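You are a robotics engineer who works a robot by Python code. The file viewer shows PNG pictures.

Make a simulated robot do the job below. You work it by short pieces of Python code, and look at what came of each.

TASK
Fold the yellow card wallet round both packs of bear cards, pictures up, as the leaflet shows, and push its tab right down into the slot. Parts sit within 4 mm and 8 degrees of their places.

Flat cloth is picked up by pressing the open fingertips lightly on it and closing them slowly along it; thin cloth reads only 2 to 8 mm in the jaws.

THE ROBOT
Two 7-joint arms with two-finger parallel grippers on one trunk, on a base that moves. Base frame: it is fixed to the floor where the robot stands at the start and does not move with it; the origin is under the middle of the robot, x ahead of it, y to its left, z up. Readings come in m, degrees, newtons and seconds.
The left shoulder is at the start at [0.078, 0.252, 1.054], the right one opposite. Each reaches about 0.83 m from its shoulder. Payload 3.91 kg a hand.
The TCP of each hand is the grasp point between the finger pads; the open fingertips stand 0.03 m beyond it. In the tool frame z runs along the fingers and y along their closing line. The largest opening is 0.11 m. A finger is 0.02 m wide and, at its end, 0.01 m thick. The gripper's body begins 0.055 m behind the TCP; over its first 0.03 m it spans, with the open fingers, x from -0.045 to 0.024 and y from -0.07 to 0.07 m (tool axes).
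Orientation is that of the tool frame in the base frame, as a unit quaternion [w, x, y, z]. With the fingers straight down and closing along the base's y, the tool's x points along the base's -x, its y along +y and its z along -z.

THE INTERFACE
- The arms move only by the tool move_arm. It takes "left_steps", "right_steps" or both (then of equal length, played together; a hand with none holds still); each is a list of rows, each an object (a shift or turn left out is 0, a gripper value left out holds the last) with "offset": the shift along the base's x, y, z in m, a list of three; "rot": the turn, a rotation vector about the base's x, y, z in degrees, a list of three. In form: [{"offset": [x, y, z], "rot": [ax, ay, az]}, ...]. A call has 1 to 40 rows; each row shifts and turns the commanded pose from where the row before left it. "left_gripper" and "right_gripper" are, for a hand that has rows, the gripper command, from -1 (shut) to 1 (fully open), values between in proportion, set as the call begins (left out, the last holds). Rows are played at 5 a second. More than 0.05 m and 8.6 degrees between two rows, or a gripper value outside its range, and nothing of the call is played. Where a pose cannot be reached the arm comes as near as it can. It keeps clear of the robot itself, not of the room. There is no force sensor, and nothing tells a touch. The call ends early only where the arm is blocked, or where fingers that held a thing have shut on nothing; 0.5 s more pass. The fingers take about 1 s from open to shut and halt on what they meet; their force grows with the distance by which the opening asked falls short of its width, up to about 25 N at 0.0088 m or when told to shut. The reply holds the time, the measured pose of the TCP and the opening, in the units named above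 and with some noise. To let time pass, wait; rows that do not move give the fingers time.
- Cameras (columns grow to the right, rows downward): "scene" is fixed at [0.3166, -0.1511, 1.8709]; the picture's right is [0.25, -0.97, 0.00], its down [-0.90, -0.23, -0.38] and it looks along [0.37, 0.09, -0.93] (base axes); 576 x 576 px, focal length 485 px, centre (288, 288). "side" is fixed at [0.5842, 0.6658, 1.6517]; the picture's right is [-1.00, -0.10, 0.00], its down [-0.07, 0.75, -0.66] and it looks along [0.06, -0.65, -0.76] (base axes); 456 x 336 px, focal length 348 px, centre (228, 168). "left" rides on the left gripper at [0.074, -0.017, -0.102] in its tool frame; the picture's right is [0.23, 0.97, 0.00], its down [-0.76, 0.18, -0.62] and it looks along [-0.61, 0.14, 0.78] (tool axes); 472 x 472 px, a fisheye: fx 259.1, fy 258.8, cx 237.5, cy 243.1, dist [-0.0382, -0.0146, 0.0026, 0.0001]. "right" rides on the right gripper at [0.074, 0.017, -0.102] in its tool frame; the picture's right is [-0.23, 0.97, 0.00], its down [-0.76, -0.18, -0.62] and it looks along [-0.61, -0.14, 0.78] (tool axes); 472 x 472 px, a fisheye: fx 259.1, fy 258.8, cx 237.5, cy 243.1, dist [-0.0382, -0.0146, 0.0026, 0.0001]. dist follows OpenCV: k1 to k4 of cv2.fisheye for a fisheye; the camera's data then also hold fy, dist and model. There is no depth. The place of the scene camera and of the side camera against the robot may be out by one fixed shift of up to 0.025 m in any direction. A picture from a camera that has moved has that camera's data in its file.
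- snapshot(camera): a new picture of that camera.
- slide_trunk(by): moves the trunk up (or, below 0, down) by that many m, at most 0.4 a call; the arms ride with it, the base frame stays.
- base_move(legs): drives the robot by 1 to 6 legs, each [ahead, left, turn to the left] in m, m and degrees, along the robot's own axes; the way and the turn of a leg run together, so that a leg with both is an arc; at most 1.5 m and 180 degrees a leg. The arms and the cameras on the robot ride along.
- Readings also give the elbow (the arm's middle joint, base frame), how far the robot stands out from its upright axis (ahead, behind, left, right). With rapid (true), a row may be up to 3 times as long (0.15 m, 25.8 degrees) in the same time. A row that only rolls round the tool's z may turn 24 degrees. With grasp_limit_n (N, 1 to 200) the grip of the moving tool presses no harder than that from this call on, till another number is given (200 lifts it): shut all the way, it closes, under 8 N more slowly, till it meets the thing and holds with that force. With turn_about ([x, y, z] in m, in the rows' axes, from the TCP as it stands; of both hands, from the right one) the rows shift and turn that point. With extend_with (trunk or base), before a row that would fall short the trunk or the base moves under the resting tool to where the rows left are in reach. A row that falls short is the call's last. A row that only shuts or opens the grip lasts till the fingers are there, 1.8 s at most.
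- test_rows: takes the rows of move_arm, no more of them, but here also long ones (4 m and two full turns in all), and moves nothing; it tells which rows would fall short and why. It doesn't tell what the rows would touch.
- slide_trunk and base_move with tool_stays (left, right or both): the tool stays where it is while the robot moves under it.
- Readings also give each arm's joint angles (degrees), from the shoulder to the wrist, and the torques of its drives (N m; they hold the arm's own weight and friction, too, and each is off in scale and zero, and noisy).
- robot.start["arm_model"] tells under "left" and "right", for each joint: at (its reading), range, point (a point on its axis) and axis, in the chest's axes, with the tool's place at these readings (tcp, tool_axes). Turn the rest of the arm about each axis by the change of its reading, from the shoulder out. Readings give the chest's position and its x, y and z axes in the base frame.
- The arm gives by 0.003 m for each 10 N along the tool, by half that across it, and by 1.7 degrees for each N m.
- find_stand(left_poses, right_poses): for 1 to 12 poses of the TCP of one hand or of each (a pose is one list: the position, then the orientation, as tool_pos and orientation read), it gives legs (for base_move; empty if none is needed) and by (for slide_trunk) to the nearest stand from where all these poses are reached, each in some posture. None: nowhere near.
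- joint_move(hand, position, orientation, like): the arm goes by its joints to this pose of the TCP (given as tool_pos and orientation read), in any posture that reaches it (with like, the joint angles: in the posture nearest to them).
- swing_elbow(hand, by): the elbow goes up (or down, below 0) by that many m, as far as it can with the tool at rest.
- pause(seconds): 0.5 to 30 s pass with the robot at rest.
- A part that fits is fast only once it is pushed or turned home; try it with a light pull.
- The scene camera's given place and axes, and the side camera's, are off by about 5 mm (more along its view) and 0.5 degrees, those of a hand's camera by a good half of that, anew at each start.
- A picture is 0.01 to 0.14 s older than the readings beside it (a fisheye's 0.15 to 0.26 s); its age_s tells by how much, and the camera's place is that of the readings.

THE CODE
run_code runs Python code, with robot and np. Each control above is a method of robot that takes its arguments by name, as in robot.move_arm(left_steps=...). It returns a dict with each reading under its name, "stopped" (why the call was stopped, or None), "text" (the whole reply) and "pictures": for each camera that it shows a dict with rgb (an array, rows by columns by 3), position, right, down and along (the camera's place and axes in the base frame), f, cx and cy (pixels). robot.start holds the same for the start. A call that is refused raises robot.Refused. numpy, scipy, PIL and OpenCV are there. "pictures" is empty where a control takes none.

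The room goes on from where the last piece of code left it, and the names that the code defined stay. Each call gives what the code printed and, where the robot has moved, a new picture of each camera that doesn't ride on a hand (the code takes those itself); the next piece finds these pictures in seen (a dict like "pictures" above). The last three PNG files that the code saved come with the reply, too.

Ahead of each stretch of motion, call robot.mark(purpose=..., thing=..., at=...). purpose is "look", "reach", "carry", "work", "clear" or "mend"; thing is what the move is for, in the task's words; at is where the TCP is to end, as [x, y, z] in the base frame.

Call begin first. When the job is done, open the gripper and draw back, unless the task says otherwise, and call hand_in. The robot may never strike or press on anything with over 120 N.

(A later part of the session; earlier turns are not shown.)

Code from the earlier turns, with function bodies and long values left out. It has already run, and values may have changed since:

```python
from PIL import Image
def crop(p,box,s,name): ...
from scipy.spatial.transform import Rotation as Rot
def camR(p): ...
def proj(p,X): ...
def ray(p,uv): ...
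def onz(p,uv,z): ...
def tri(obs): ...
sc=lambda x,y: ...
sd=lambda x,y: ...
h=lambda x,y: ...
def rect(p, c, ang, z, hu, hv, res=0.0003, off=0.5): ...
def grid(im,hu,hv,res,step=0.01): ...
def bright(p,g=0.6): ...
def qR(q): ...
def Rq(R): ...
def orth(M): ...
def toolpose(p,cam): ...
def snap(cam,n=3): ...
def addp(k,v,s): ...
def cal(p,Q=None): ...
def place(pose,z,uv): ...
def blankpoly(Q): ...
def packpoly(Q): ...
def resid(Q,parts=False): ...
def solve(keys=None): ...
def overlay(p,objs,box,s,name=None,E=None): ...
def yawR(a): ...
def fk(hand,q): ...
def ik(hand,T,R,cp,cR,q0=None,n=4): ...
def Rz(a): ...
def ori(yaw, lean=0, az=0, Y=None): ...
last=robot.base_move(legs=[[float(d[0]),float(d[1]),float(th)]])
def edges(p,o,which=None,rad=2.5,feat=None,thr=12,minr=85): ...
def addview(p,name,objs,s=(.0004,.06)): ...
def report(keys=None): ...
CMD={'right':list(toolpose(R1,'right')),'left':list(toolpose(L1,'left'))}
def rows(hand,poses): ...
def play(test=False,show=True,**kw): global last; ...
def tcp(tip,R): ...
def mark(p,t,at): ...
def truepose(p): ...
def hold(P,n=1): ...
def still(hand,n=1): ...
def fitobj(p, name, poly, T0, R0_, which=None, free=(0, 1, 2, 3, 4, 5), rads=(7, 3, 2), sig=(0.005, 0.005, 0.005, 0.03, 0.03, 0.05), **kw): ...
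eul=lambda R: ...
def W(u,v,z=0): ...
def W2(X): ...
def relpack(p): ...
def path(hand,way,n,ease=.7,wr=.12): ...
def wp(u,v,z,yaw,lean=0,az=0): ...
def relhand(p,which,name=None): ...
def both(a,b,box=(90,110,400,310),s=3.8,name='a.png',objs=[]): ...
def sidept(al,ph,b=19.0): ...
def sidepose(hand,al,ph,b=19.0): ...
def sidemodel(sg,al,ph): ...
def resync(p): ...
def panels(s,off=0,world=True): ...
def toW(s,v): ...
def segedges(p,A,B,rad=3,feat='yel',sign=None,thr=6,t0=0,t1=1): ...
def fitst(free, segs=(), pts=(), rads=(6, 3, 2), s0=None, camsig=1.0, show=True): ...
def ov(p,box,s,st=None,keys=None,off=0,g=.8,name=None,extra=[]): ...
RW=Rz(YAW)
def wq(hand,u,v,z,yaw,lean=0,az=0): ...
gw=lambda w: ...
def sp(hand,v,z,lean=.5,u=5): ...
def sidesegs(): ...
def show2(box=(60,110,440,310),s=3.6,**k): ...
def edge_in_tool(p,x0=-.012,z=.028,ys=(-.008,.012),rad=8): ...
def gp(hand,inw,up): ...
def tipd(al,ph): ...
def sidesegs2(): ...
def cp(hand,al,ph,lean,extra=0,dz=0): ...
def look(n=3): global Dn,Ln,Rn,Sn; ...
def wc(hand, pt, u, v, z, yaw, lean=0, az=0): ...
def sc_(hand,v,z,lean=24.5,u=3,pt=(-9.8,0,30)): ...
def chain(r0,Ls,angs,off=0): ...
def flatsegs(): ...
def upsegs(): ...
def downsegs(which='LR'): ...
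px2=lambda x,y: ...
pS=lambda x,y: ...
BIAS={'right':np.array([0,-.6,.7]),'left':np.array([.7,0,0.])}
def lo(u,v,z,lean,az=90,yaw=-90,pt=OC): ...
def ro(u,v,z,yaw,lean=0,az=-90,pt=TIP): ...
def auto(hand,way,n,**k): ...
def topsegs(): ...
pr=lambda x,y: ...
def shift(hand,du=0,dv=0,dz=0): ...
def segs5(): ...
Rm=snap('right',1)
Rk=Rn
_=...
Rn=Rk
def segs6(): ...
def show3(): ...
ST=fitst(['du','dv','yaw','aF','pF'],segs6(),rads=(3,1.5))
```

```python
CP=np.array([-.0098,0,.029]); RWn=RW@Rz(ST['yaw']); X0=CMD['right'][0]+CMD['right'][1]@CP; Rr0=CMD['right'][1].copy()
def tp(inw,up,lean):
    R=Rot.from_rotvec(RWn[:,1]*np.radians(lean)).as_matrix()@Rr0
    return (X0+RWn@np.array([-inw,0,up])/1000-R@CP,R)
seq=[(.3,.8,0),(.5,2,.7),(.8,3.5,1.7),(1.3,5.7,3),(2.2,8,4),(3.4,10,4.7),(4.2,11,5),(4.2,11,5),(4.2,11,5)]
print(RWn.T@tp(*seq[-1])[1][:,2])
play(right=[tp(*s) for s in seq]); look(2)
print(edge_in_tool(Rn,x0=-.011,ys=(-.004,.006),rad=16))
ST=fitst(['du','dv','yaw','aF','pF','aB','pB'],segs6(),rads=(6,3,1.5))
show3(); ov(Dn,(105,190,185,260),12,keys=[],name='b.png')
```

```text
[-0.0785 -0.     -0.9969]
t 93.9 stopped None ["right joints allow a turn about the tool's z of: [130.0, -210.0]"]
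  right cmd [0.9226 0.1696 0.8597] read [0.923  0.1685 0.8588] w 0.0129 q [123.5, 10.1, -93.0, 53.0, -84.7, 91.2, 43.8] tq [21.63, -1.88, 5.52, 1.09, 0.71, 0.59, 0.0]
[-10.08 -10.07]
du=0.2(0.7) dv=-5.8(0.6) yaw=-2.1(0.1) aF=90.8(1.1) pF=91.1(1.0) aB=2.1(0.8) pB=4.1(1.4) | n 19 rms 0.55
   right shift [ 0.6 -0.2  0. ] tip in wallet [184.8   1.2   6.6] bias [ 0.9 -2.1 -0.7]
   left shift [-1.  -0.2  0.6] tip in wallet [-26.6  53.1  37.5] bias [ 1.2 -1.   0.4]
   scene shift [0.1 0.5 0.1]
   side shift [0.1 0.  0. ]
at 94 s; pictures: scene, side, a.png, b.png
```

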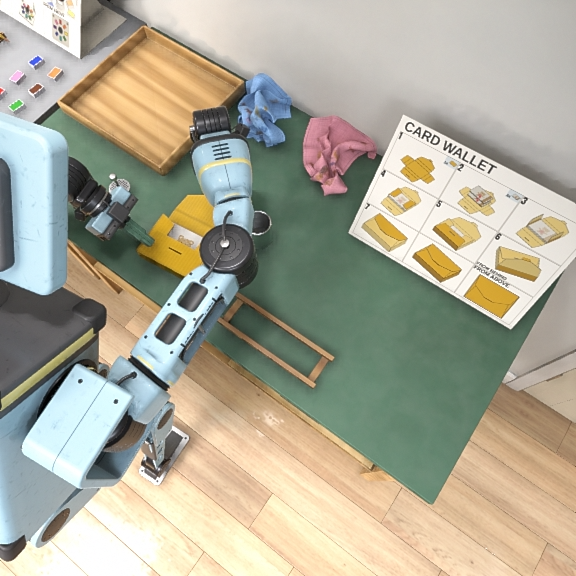

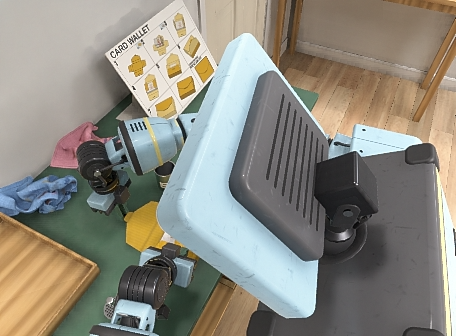

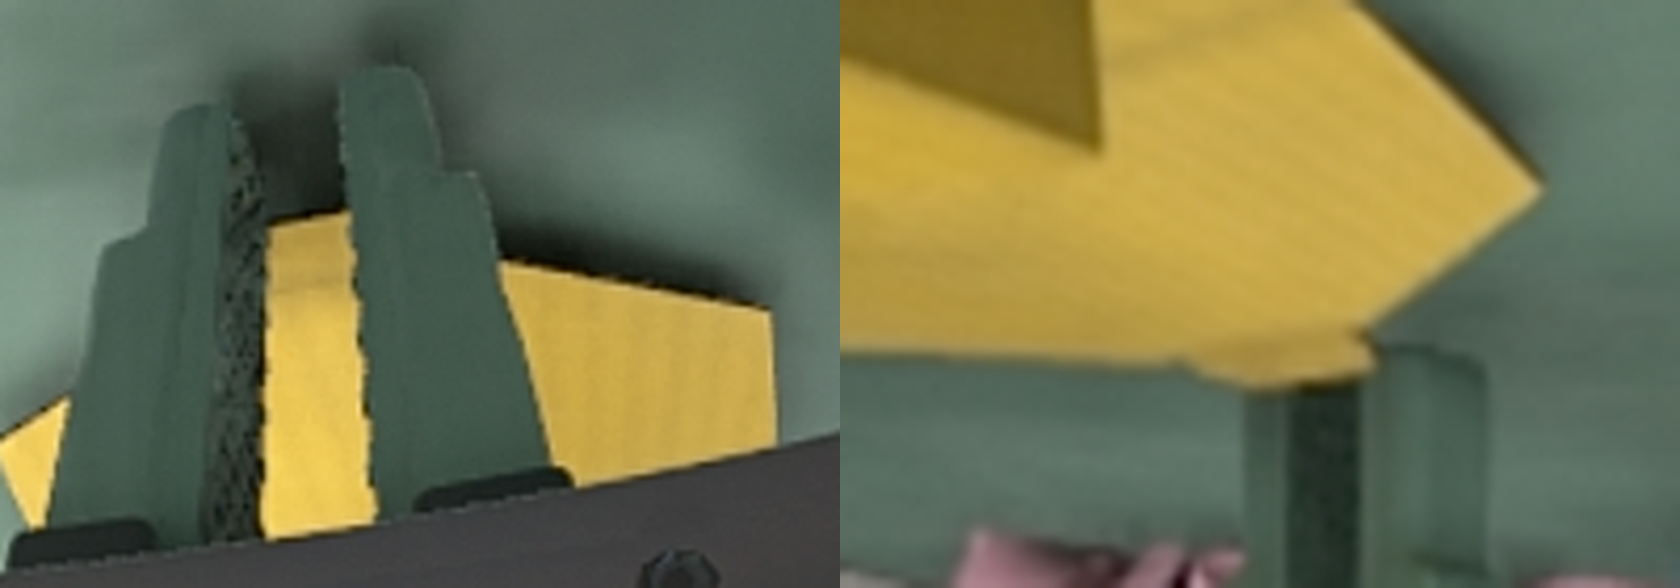

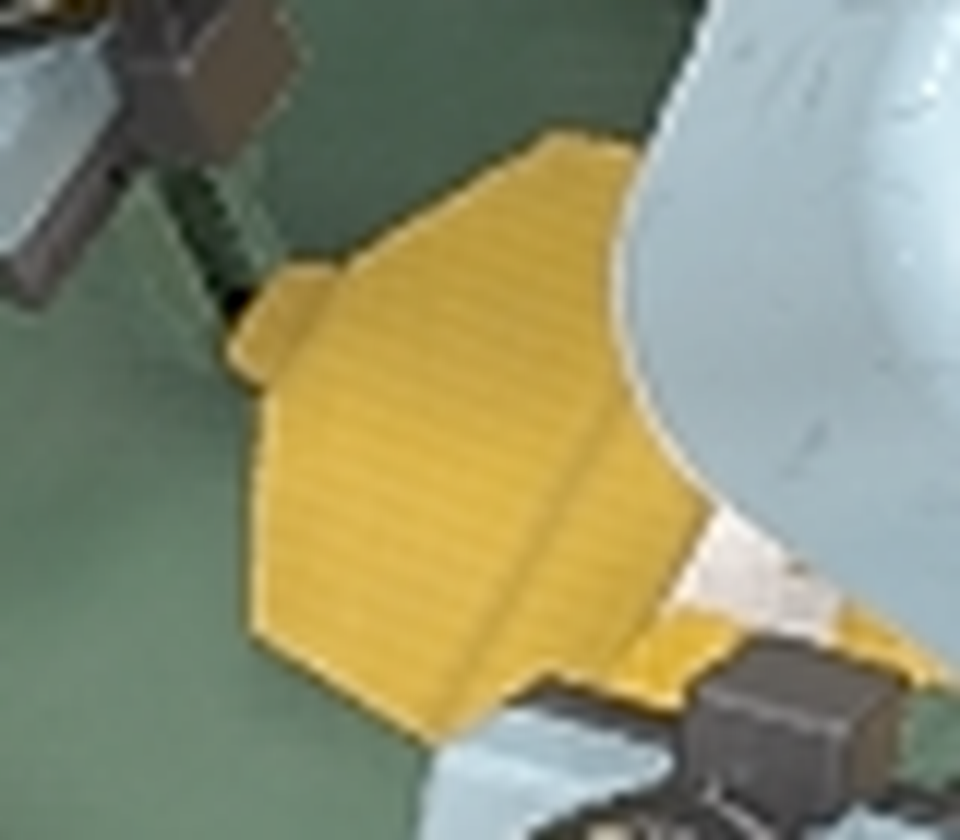

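```python
seq=[(4.4,11,2),(4.7,11,-3),(5,10.8,-9),(5.4,10.5,-15),(5.9,10.2,-20),(6.3,10,-22),(6.3,10,-22),(6.3,10,-22)]
mark('work','tab of the card wallet',tp(*seq[-1])[0])
play(right=[tp(*s) for s in seq]); look(2)
print(edge_in_tool(Rn,x0=-.011,ys=(-.004,.006),rad=16))
ST=fitst(['du','dv','yaw','aF','pF','aB','pB'],segs6(),rads=(7,3,1.5),s0={**ST,'aB':0,'pB':2})
show3(); ov(Dn,(105,190,185,260),12,keys=[],name='b.png')
```

```text
t 95.6 stopped None ["right joints allow a turn about the tool's z of: [130.0, -240.0]"]
  right cmd [0.9069 0.1735 0.8611] read [0.908  0.1718 0.8594] w 0.0129 q [127.5, 22.8, -99.8, 88.0, -106.7, 73.6, 70.0] tq [18.86, -1.03, 7.32, 1.43, 0.59, 0.0, -0.02]
[-9.8  -9.86]
du=-1.7(0.7) dv=-5.8(0.7) yaw=-2.1(0.1) aF=89.1(1.4) pF=91.1(1.3) aB=0.7(0.9) pB=4.4(1.5) | n 18 rms 0.57
   right shift [-0.1  0.   0.2] tip in wallet [185.    2.   11.1] bias [ 1.7 -1.5  0.2]
   left shift [-0.3 -0.7 -0. ] tip in wallet [-25.5  53.6  38.1] bias [ 0.5 -0.4  1. ]
   scene shift [0.4 0.5 0.8]
   side shift [-0.   0.1 -0.1]
at 96 s; pictures: scene, side, a.png, b.png
```

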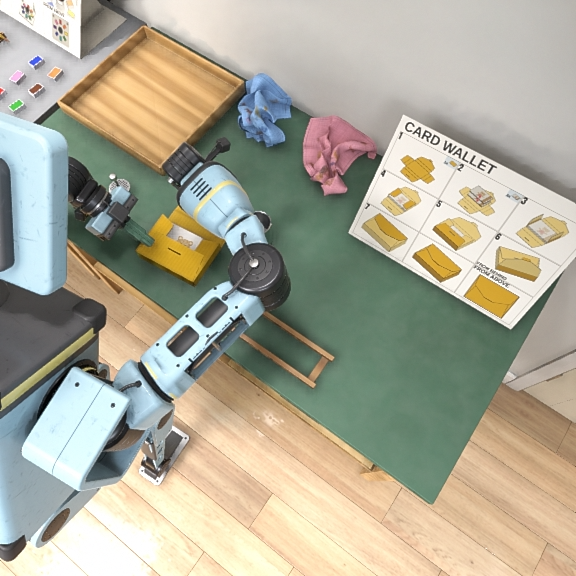

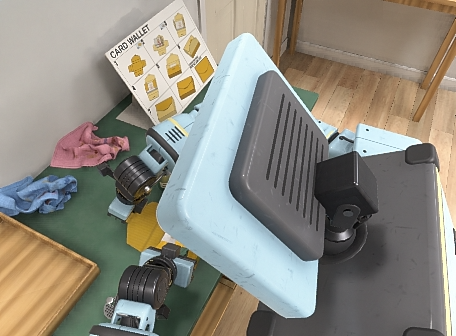

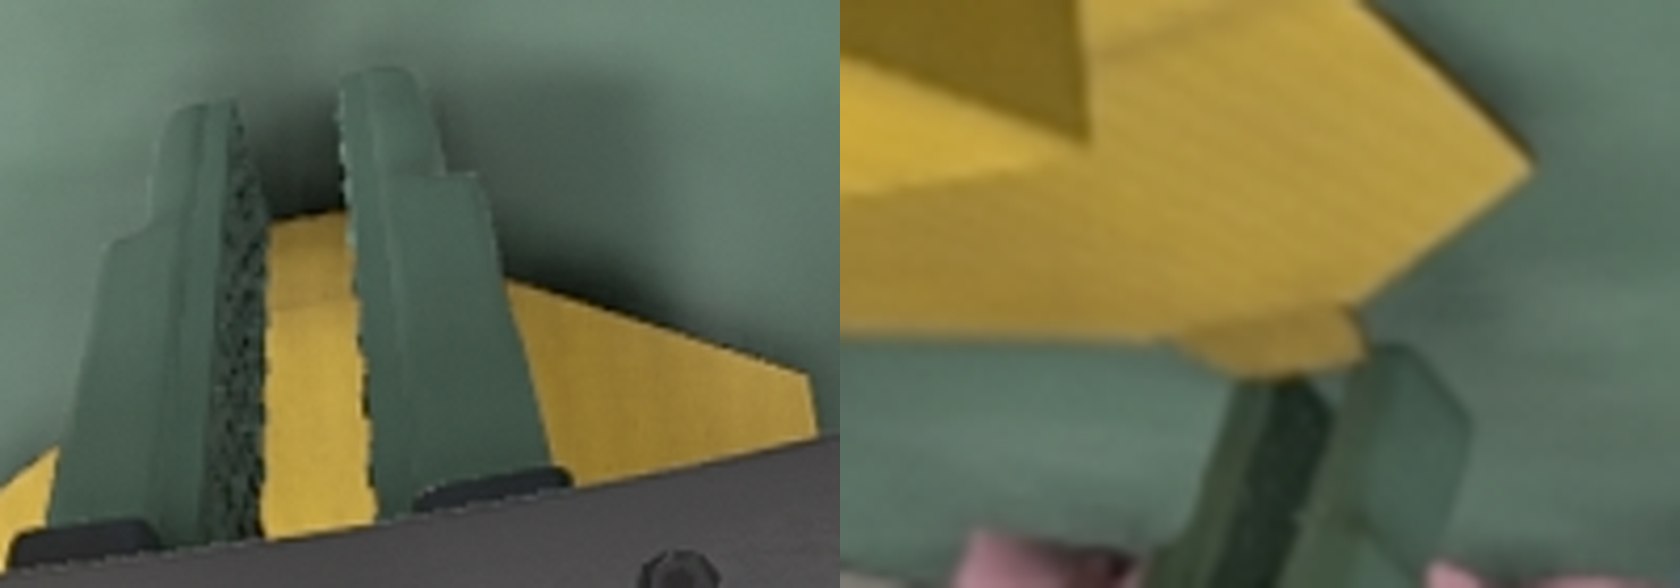

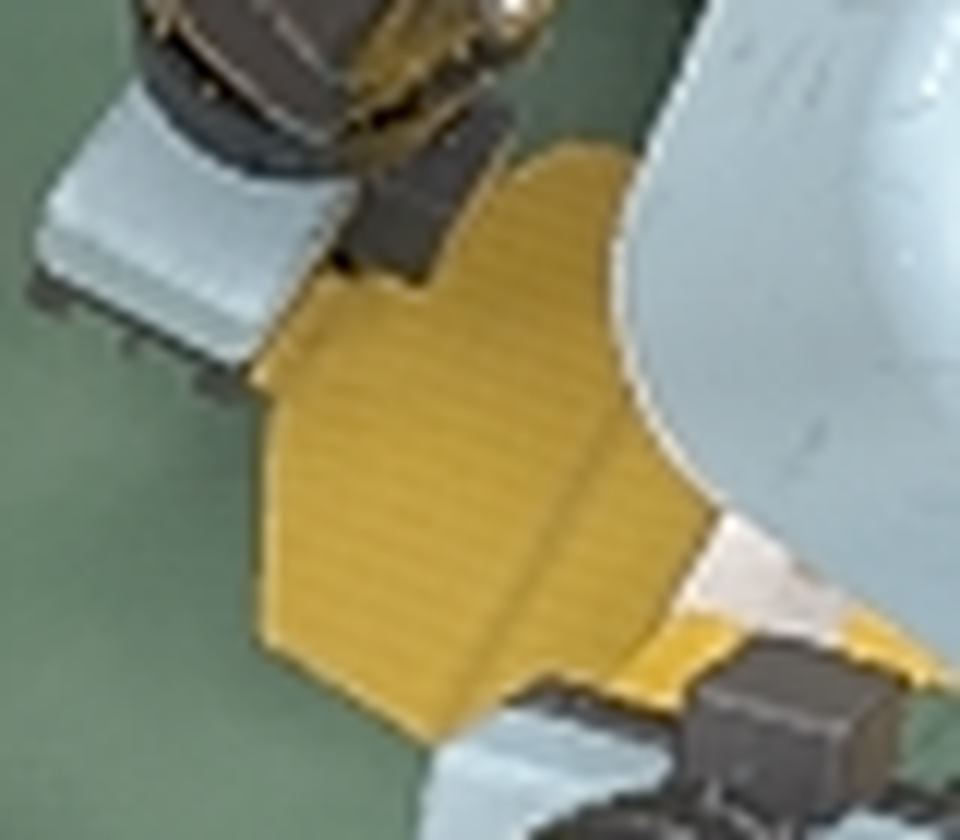

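```python
pl3=lambda x,y:(350+(x-840)/8.4,190+y/8.4)
s=segs6()+[(Rn,'tab',1,0,dict(t0=.3,t1=.7)),(Ln,'lid',3,0),(Ln,'tab',1,0)]
s=[e for e in s if not(e[0] is Sn and e[1]=='lid')]
ST=fitst(['du','dv','yaw','aF','pF','aB','pB','tB'],s,pts=[(Ln,'tab',1,0,pl3(1366,358)),(Ln,'tab',2,0,pl3(1232,376))],rads=(3,2,1.5),s0={**ST,'tB':14})
print(np.round(panels(ST,1,False)['tab'],1))
Image.fromarray(np.hstack([ov(Rn,(170,170,370,310),4.2,keys=['lid','tab']),ov(Ln,(350,190,450,260),8.4,keys=['lid','tab'])])).save('a.png')
def wrench(hand,rd):
    q=np.array(rd[hand+'_joint angles']); cR=np.array(rd['chest axes']).T; J=[]
    for i in range(7):
        d=np.zeros(7); d[i]=.01; a=fk(hand,q+d); b=fk(hand,q-d)
        J.append(RW.T@cR@((a[0]+a[1][:,2]*.03)-(b[0]+b[1][:,2]*.03))/np.radians(.02))
    return np.array(J)
print(wrench('right',last))
```

```text
du=-1.8(0.7) dv=-5.7(0.6) yaw=-2.2(0.1) aF=89.3(1.4) pF=91.0(1.3) aB=0.7(0.8) pB=4.1(1.4) tB=9.6(1.7) | n 20 rms 0.76
   right shift [-0.1  0.1  0.4] tip in wallet [185.2   2.1  10.9] bias [ 1.7 -1.5 -0.1]
   left shift [-0.4 -0.7  0. ] tip in wallet [-25.5  53.6  38.1] bias [ 0.6 -0.4  1. ]
   scene shift [0.5 0.4 0.7]
   side shift [ 0.   0.1 -0. ]
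[[162.1  16.    5.4]
 [175.9  12.2   9. ]
 [175.9 -12.2   9. ]
 [162.1 -16.    5.4]]
[[ 0.221  -0.0029  0.5603]
 [ 0.151  -0.5421  0.0131]
 [ 0.0768  0.2449  0.363 ]
 [-0.2921  0.2397 -0.0422]
 [-0.1808  0.0776 -0.0763]
 [-0.0757 -0.2046 -0.0286]
 [-0.      0.     -0.    ]]
at 96 s; pictures: a.png
```

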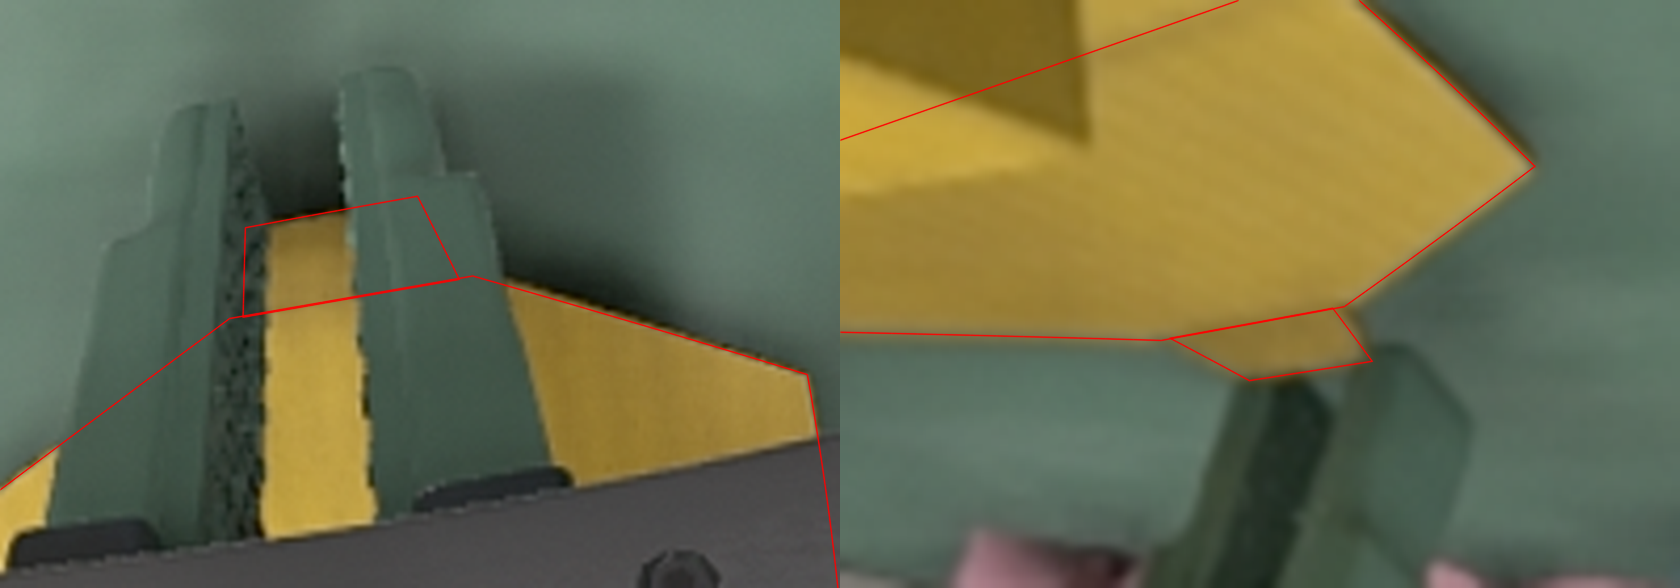

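```python
seq=[(6.6,10,-25),(7.1,10,-30),(7.8,10,-35),(8.6,10,-40),(9.2,10,-43),(9.2,10,-43),(9.2,10,-43)]
mark('work','tab of the card wallet',tp(*seq[-1])[0])
play(right=[tp(*s) for s in seq]); look(2)
print(edge_in_tool(Rn,x0=-.011,ys=(-.004,.006),rad=16))
s=[e for e in segs6() if not(e[0] is Sn and e[1]=='lid') and e[0] is not Dn]+[(Ln,'lid',3,0)]
ST=fitst(['du','dv','yaw','aF','pF','aB','pB'],s,rads=(7,3,1.5),s0={**ST,'aB':0,'pB':2})
show3()
```

```text
t 97.1 stopped None ["right joints allow a turn about the tool's z of: [120.0, -290.0]"]
  right cmd [0.8936 0.1769 0.8583] read [0.8935 0.1774 0.8579] w 0.0126 q [126.6, 26.6, -104.7, 104.9, -135.1, 72.8, 91.3] tq [19.02, -1.03, 7.14, 0.05, -0.7, -0.01, 0.01]
[-4.76 -4.8 ]
du=-2.2(0.8) dv=-5.2(0.8) yaw=-2.3(0.1) aF=89.2(1.5) pF=91.0(1.4) aB=0.2(0.8) pB=2.8(1.3) | n 15 rms 0.86
   right shift [-0.1  0.3  0.3] tip in wallet [179.    3.1  15.1] bias [-0.4 -0.5  0.9]
   left shift [-0.2 -1.1  0.1] tip in wallet [-25.1  53.4  37.9] bias [ 0.6 -0.1  0.8]
   scene shift [0.3 0.5 0.3]
at 97 s; pictures: scene, side, a.png
```

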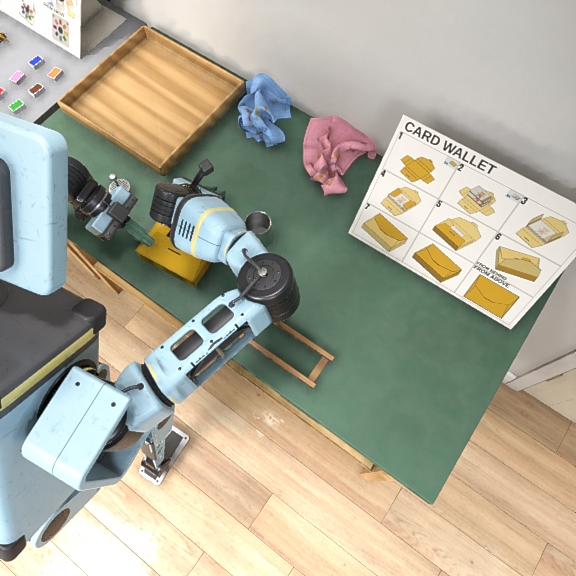

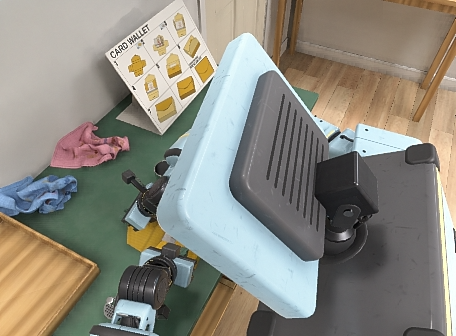

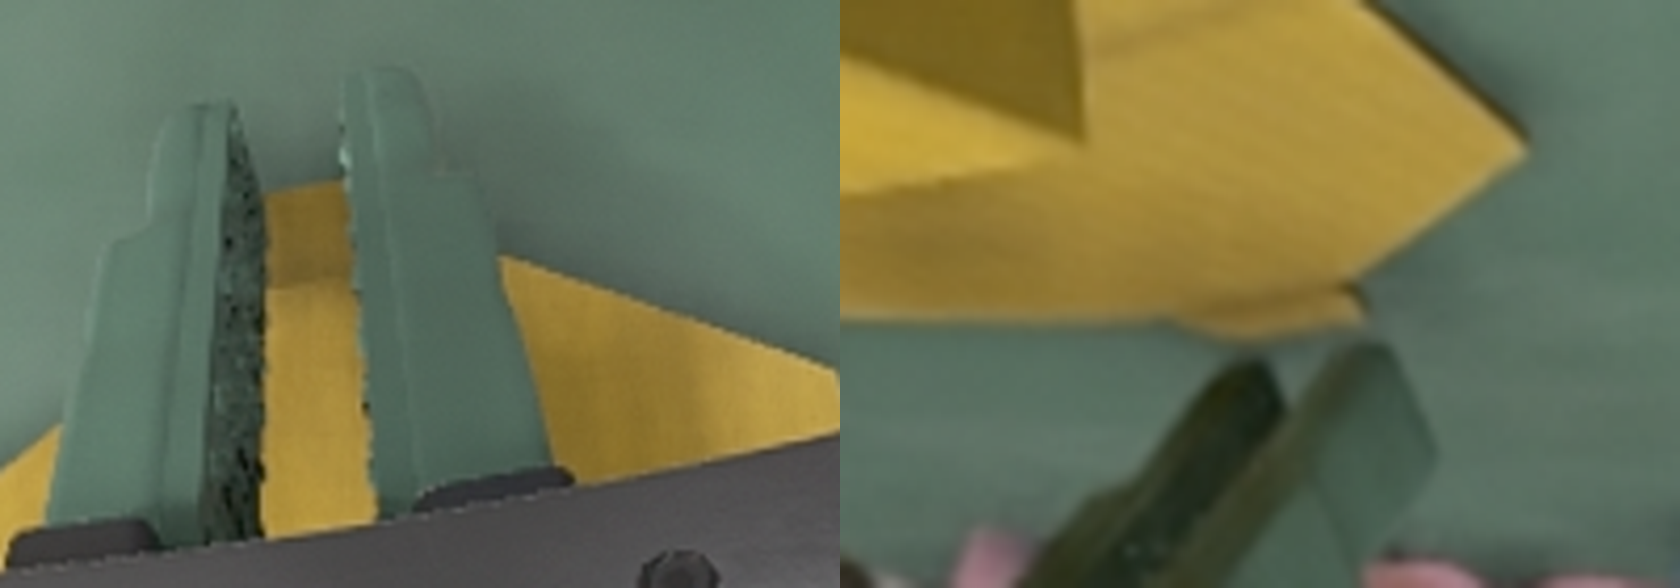

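```python
ST=fitst(['du','dv','yaw','aF','pF','aB','pB','tB'],s+[(Rn,'tab',1,0,dict(t0=.3,t1=.7)),(Ln,'tab',1,0)],rads=(3,1.5),s0={**ST,'tB':5}); print(np.round(panels(ST,0,False)['tab'][1],1))
IC=(-9.8,0,30); BIAS['right']=np.array([-.4,-1,.5])
def rc(u,z,lean,v=0,pt=IC): return wc('right',pt,u,v,z,-180,lean,180)
PR=auto('right',[rc(180,9,33),rc(182.5,3,23),rc(181,-1.1,20)],6,ease=.5,wr=.03)+[rc(178.5,-1.2,20),rc(177,-1.1,20),rc(176.5,.5,20),rc(175.7,3.5,20),rc(174.5,6,20),rc(172.5,6.6,20),rc(171,6.6,20)]
PR=hold(PR,2); PL=hold(path('left',[shift('left',0,0,-3)],3),len(PR)-3)
mark('mend','tab of the card wallet',PR[-1][0])
play(right=PR,left=PL); look(2)
print(edge_in_tool(Rn,x0=-.014,ys=(-.004,.006),rad=16))
def segs7(): return [e for e in segs6() if not(e[0] is Sn and e[1]=='lid')]+[(Ln,'lid',3,0)]
ST=fitst(['du','dv','yaw','aF','pF','aB','pB'],segs7(),rads=(7,3,1.5),s0={**ST,'aB':0,'pB':2,'pF':94})
show3(); ov(Ln,(160,80,460,290),4.5,keys=[],name='b.png')
```

```text
du=-2.4(0.8) dv=-5.2(0.8) yaw=-2.4(0.1) aF=89.5(1.5) pF=90.8(1.4) aB=0.3(0.8) pB=2.5(1.3) tB=-1.8(1.9) | n 17 rms 0.92
   right shift [-0.1  0.3  0.4] tip in wallet [179.2   3.1  15. ] bias [-0.4 -0.5  0.9]
   left shift [-0.2 -0.9  0.3] tip in wallet [-24.9  53.2  37.8] bias [ 0.6 -0.3  0.7]
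   scene shift [0.3 0.4 0.2]
[176.5  12.2   4. ]
t 100.2 stopped None ["left joints allow a turn about the tool's z of: [160.0, -180.0]", "right joints allow a turn about the tool's z of: [130.0, -240.0]"]
  left cmd [0.7325 0.2934 0.8778] read [0.7332 0.2941 0.8785] w 0.0 q [102.3, 34.4, -74.4, 119.9, 82.7, -56.2, -8.0] tq [15.07, 1.96, 5.03, -0.17, -0.75, -0.26, 0.04]
  right cmd [0.9041 0.1717 0.8601] read [0.9063 0.1689 0.8594] w 0.0126 q [127.4, 22.7, -99.2, 86.8, -104.6, 74.9, 68.8] tq [19.04, -1.63, 7.33, 2.25, 0.94, 0.16, 0.01]
[-11.6  -11.52]
du=-3.6(0.7) dv=-5.5(0.6) yaw=-2.9(0.1) aF=89.2(1.4) pF=92.0(1.3) aB=0.2(0.8) pB=5.2(1.4) | n 18 rms 0.63
   right shift [-0.1 -0.   0.7] tip in wallet [184.9   0.6  11.1] bias [ 3.  -2.7  1.6]
   left shift [-0.4  0.1 -1.1] tip in wallet [-25.   53.5  37.4] bias [-0.2 -0.1  3.3]
   scene shift [ 0.5 -0.1  0.5]
   side shift [-0.  0. -0.]
at 100 s; pictures: scene, side, a.png, b.png
```

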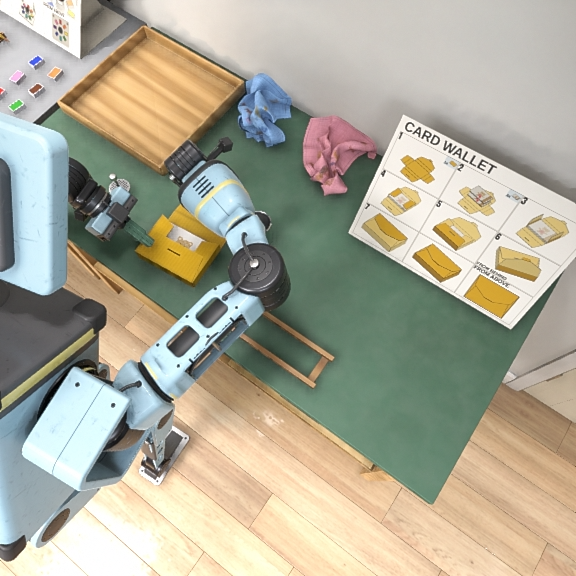

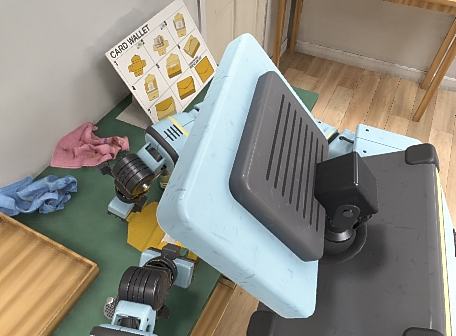

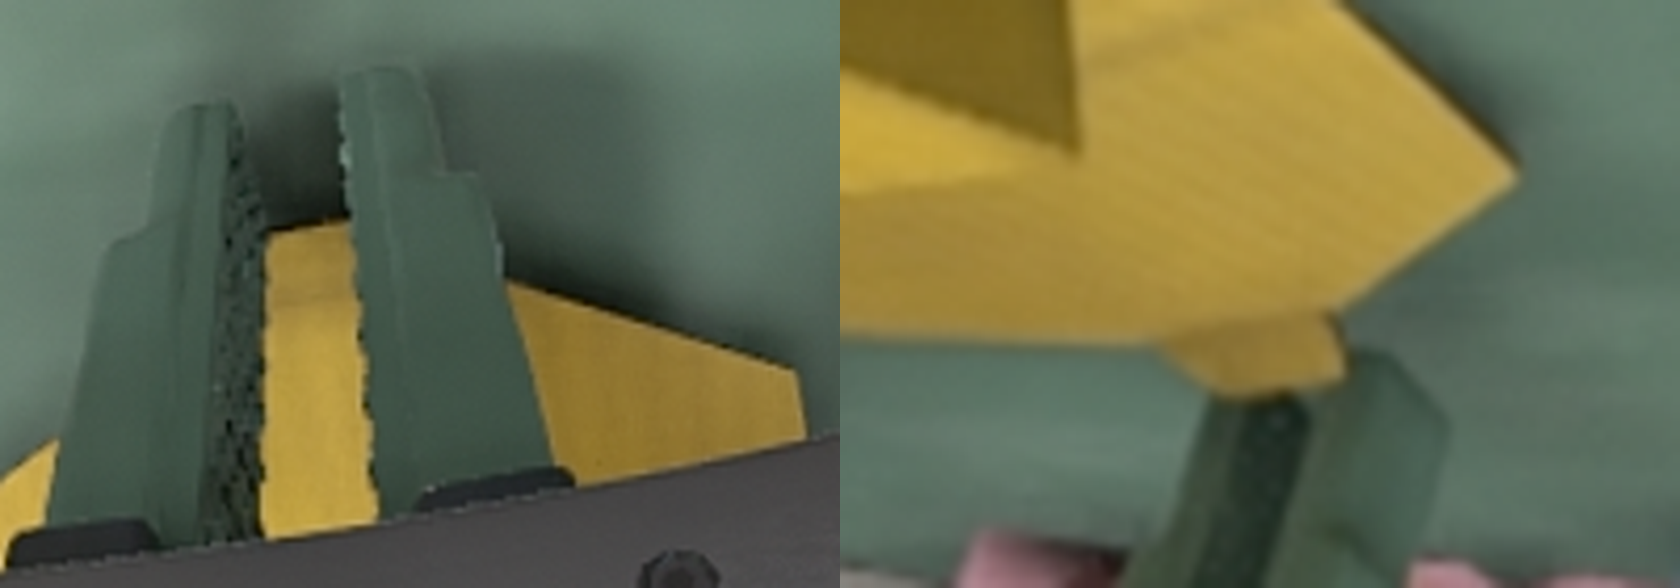

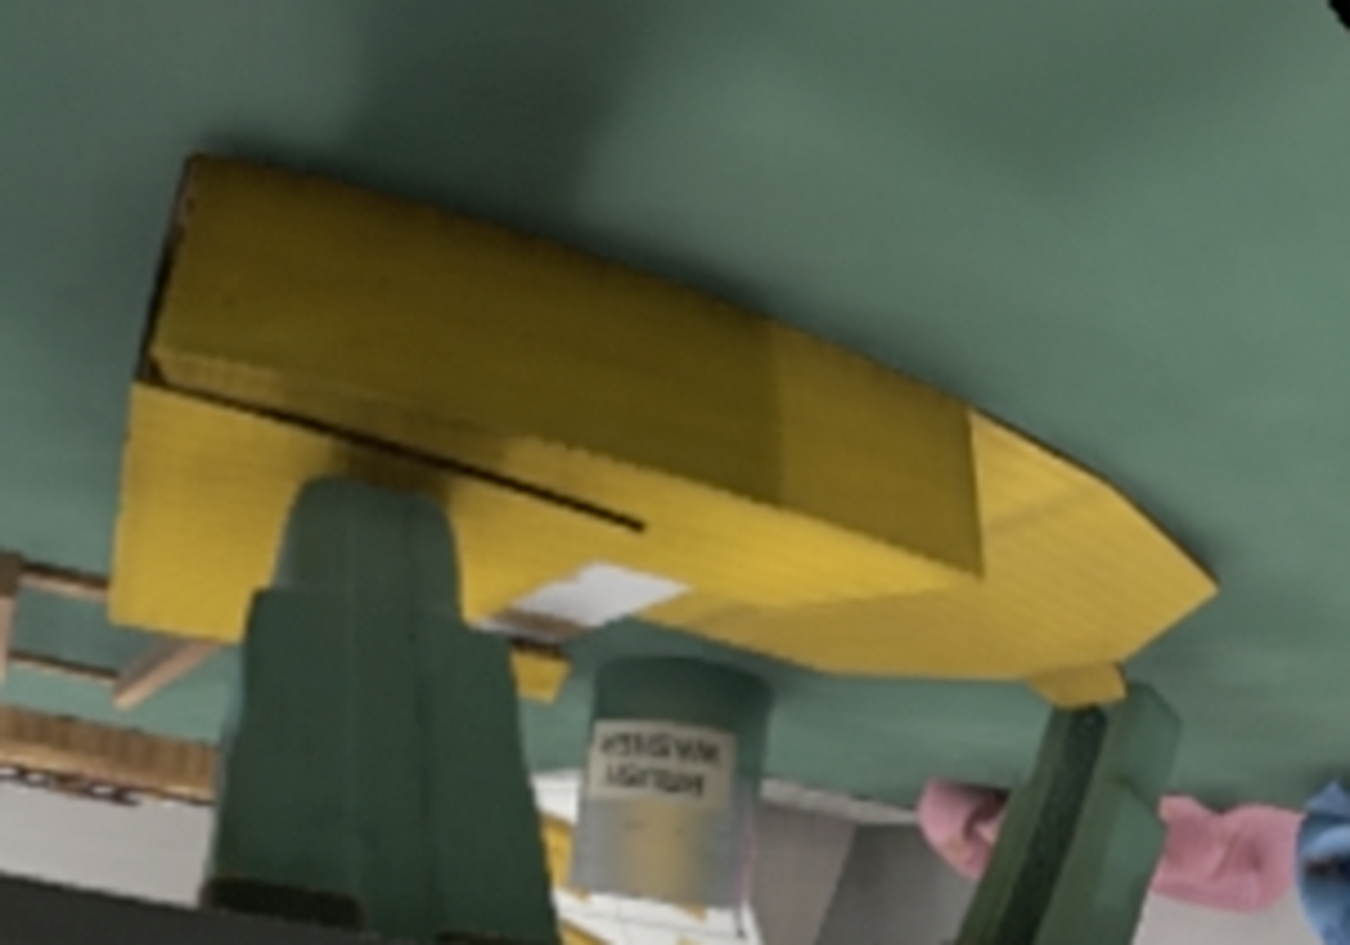

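```python
def relr(seq,pt=IC):
    # rows of (du,dv,dz,extra lean toward the robot) about tool point pt, from the commanded pose
    Rw=RW@Rz(ST['yaw']); p=np.array(pt)/1000; X=CMD['right'][0]+CMD['right'][1]@p; out=[]
    for du,dv,dz,a in seq:
        R=Rot.from_rotvec(-Rw[:,1]*np.radians(a)).as_matrix()@CMD['right'][1]; out.append((X+Rw@np.array([du,dv,dz])/1000-R@p,R))
    return out
PR=hold(relr([(-.5,0,.3,2),(-1.3,0,.6,5),(-2.3,0,.8,7.5),(-3,0,.8,8)],(-9.8,0,26)),2)
mark('work','tab of the card wallet',PR[-1][0])
play(right=PR); look(2)
print(edge_in_tool(Rn,x0=-.014,ys=(-.004,.006),rad=16))
ST=fitst(['du','dv','yaw','aF','pF','aB','pB'],segs7(),rads=(7,3,1.5),s0={**ST,'aB':0,'pB':2})
show3()
```

```text
t 101.7 stopped None ["right joints allow a turn about the tool's z of: [100.0, -250.0]"]
  right cmd [0.8975 0.1735 0.8606] read [0.8972 0.1719 0.861 ] w 0.0125 q [128.5, 24.7, -102.1, 94.8, -113.4, 72.4, 77.6] tq [18.15, -1.95, 7.44, 0.55, 0.12, -0.22, 0.02]
[-12.2  -12.39]
du=-3.8(0.7) dv=-5.2(0.7) yaw=-2.9(0.1) aF=89.4(1.3) pF=92.0(1.2) aB=-1.3(0.8) pB=2.0(1.3) | n 18 rms 0.63
   right shift [-0.1  0.7  1.2] tip in wallet [179.2   1.1  13.1] bias [ 0.2 -1.8  1.4]
   left shift [-0.3  0.  -1.1] tip in wallet [-24.9  53.3  37.2] bias [-0.3  0.1  3.1]
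   scene shift [ 0.6 -0.4  0.4]
   side shift [-0.1 -0.2  0. ]
at 102 s; pictures: scene, side, a.png
```

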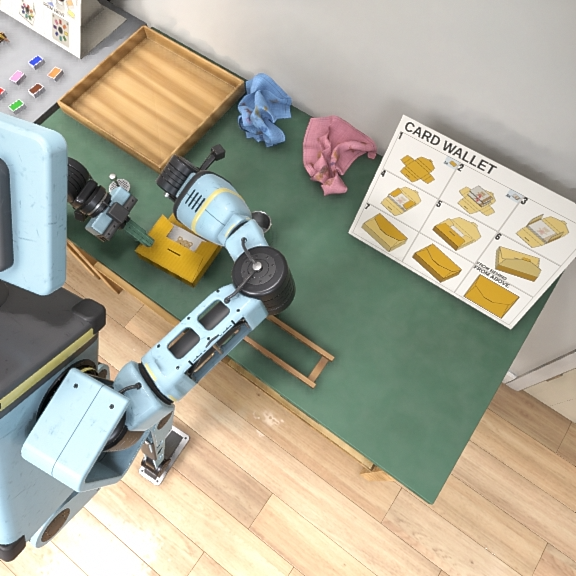

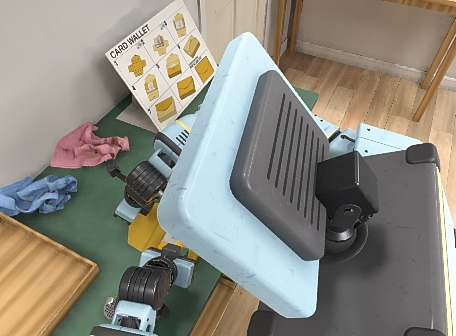

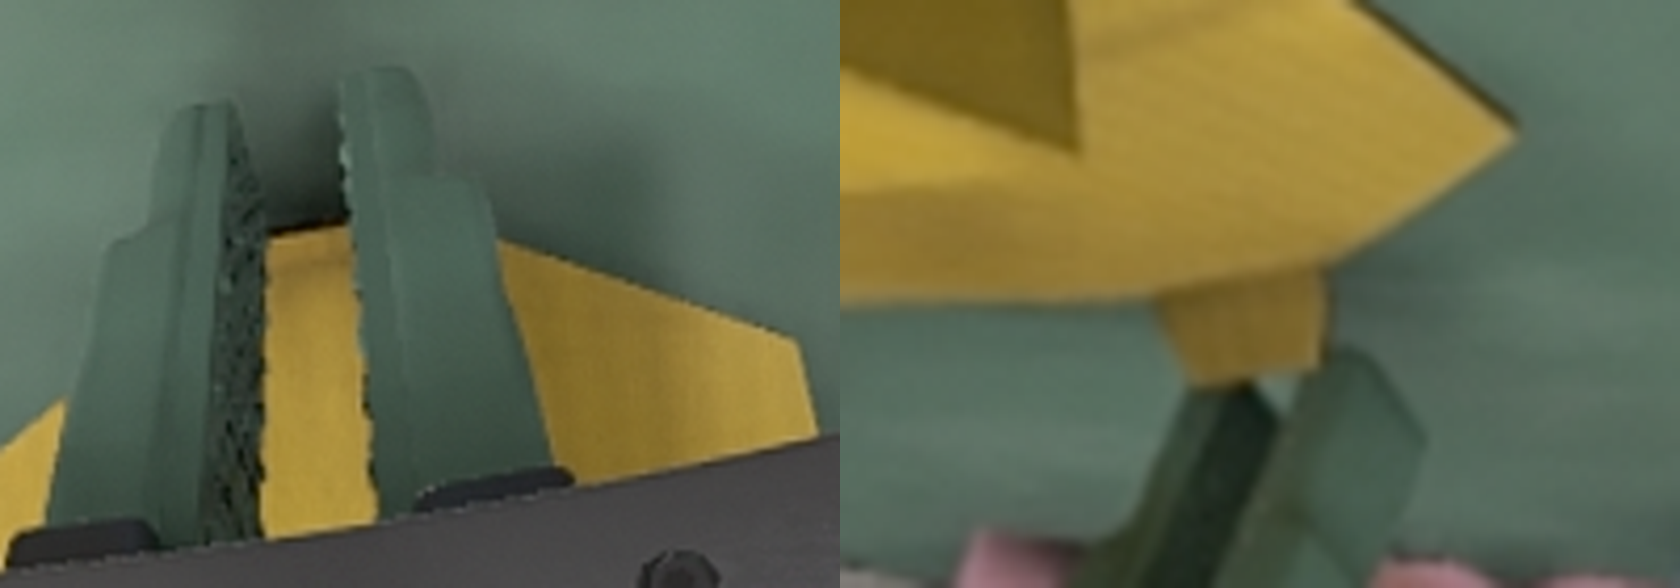

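```python
ST.update(aB=0,pB=0)
BIAS['right']=np.array([.2,-1.8,1.4])
way=[rc(168.2,9.7,25,1),rc(164.4,10.2,21,.8),rc(160.4,9.8,17,.5),rc(156.5,8.4,14,.2),rc(153.4,5.5,12)]
mark('work','tab of the card wallet',way[-1][0])
play(right=hold(auto('right',way,9,ease=.5,wr=.01),2)); look(1); ims=[ov(Ln,(350,190,450,260),8.4,keys=[])]
play(right=hold(auto('right',[rc(160,11.5,8),rc(169,11.5,4),rc(177,7,0)],6,ease=.5,wr=.01),2)); look(2); ims.append(ov(Ln,(350,190,450,260),8.4,keys=[]))
Image.fromarray(np.hstack(ims)).save('a.png'); ov(Rn,(140,150,400,320),5,keys=[],name='b.png')
```

```text
t 104.0 stopped None ["right joints allow a turn about the tool's z of: [110.0, -230.0]"]
  right cmd [0.8891 0.1748 0.8579] read [0.8881 0.1753 0.8585] w 0.0125 q [127.0, 21.9, -98.1, 84.2, -96.3, 78.8, 65.5] tq [19.67, -0.11, 6.97, 0.43, -0.19, -0.08, 0.15]
t 106.4 stopped None ["right joints allow a turn about the tool's z of: [120.0, -220.0]"]
  right cmd [0.918  0.1667 0.858 ] read [0.9178 0.1651 0.8571] w 0.0126 q [124.7, 13.5, -95.5, 61.0, -85.8, 86.7, 49.3] tq [22.06, -0.7, 6.18, 0.01, -0.14, -0.03, 0.02]
at 106 s; pictures: scene, side, a.png, b.png
```

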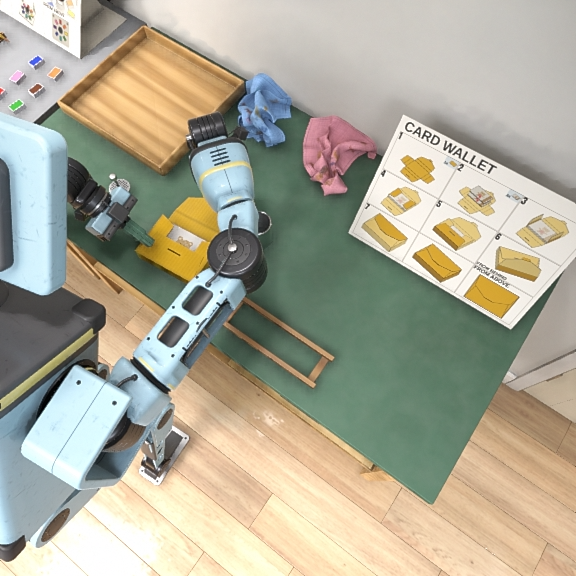

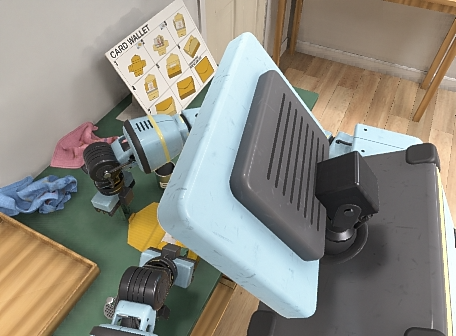

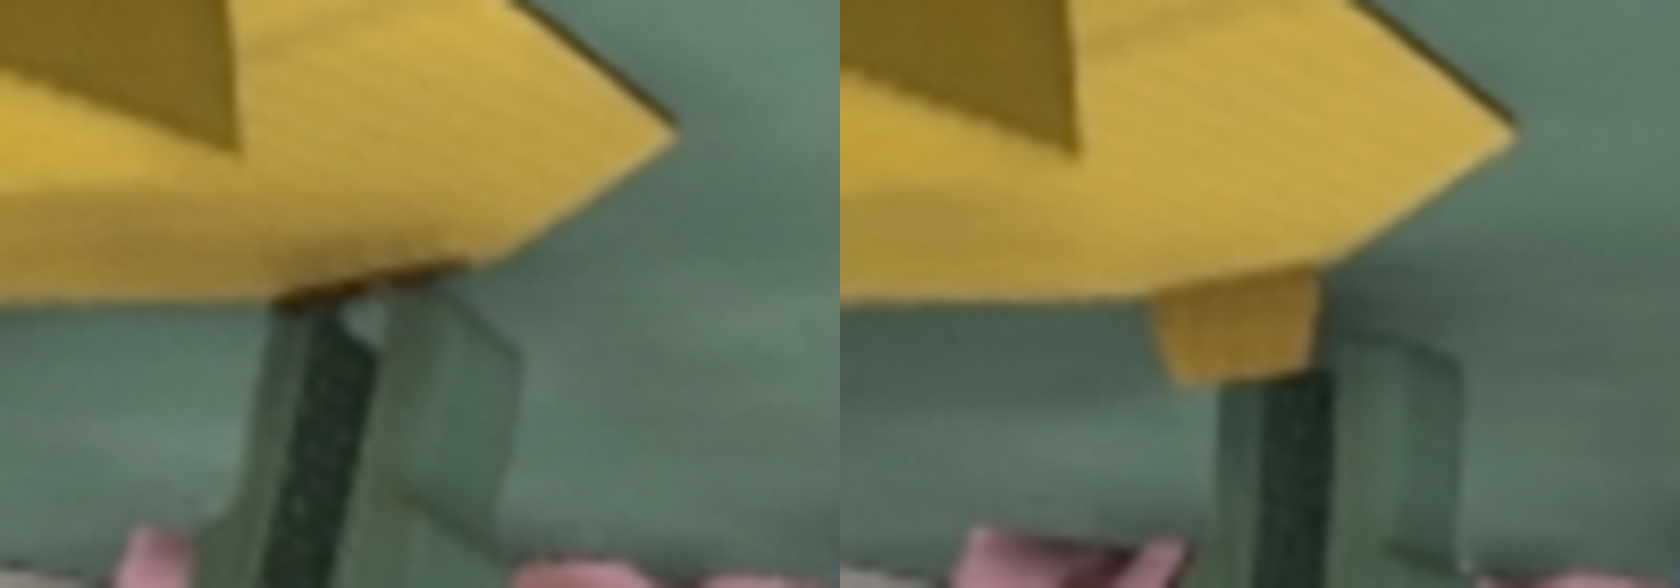

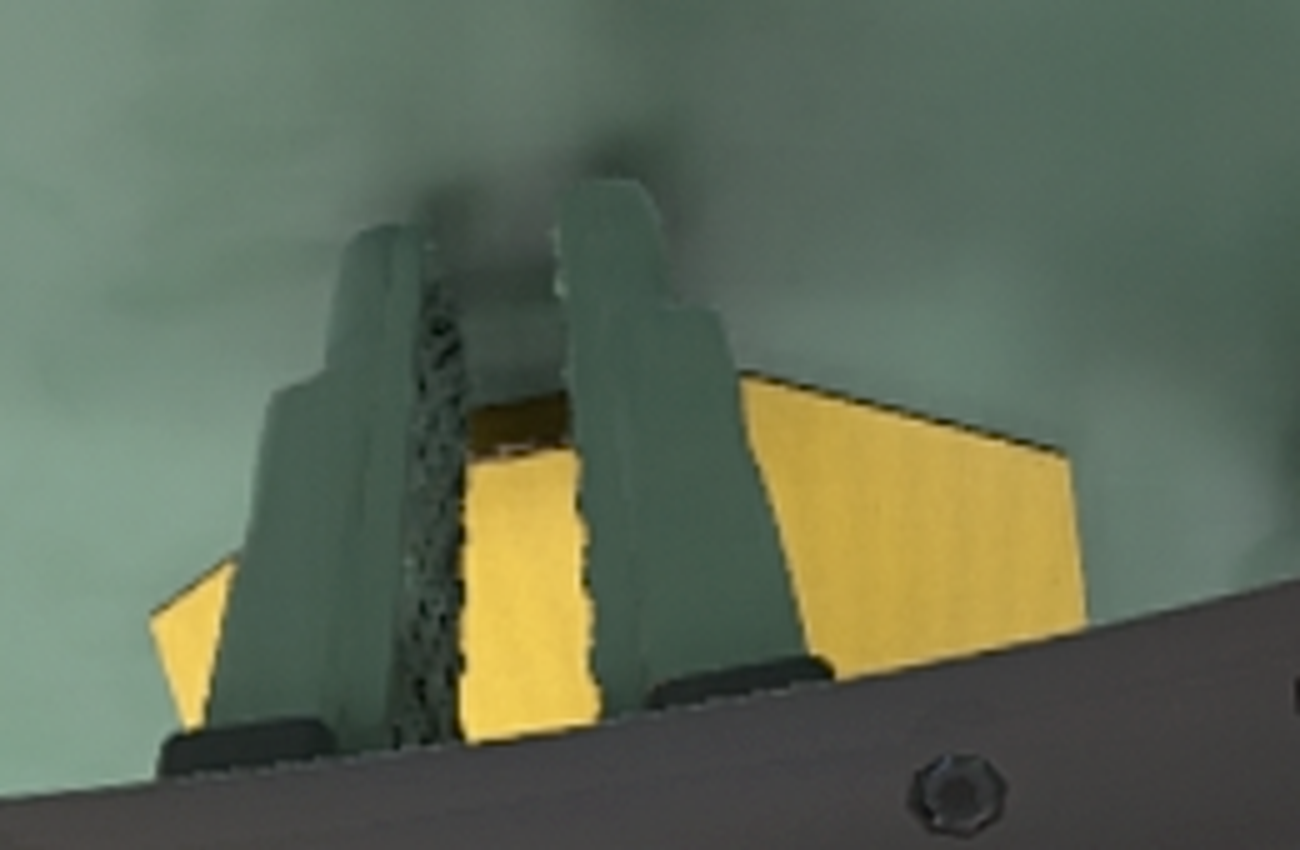

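```python
ST=fitst(['du','dv','yaw','aF','pF','pB','tB'],segs7()+[(Rn,'tab',1,0,dict(t0=.3,t1=.7)),(Ln,'tab',1,0),(Ln,'tab',2,0),(Ln,'tab',0,1)],rads=(4,2,1.5),s0={**ST,'tB':76})
Image.fromarray(np.hstack([ov(Rn,(170,170,370,310),4.2,keys=['lid','tab']),ov(Ln,(350,190,450,260),8.4,keys=['lid','tab'])])).save('a.png')
```

```text
du=-3.0(0.8) dv=-5.7(0.7) yaw=-3.0(0.1) aF=89.4(1.4) pF=91.9(1.3) pB=0.2(0.3) tB=78.4(1.2) | n 22 rms 0.77
   right shift [ 0.8 -0.4  0.4] tip in wallet [185.2   2.2   6.6] bias [-0.5 -0.1  1. ]
   left shift [-0.7  0.4 -1.2] tip in wallet [-24.9  53.3  37.3] bias [ 0.6 -0.4  3.2]
   scene shift [ 0.3 -0.   0.4]
   side shift [-0.3  0.1 -0.2]
at 106 s; pictures: a.png
```

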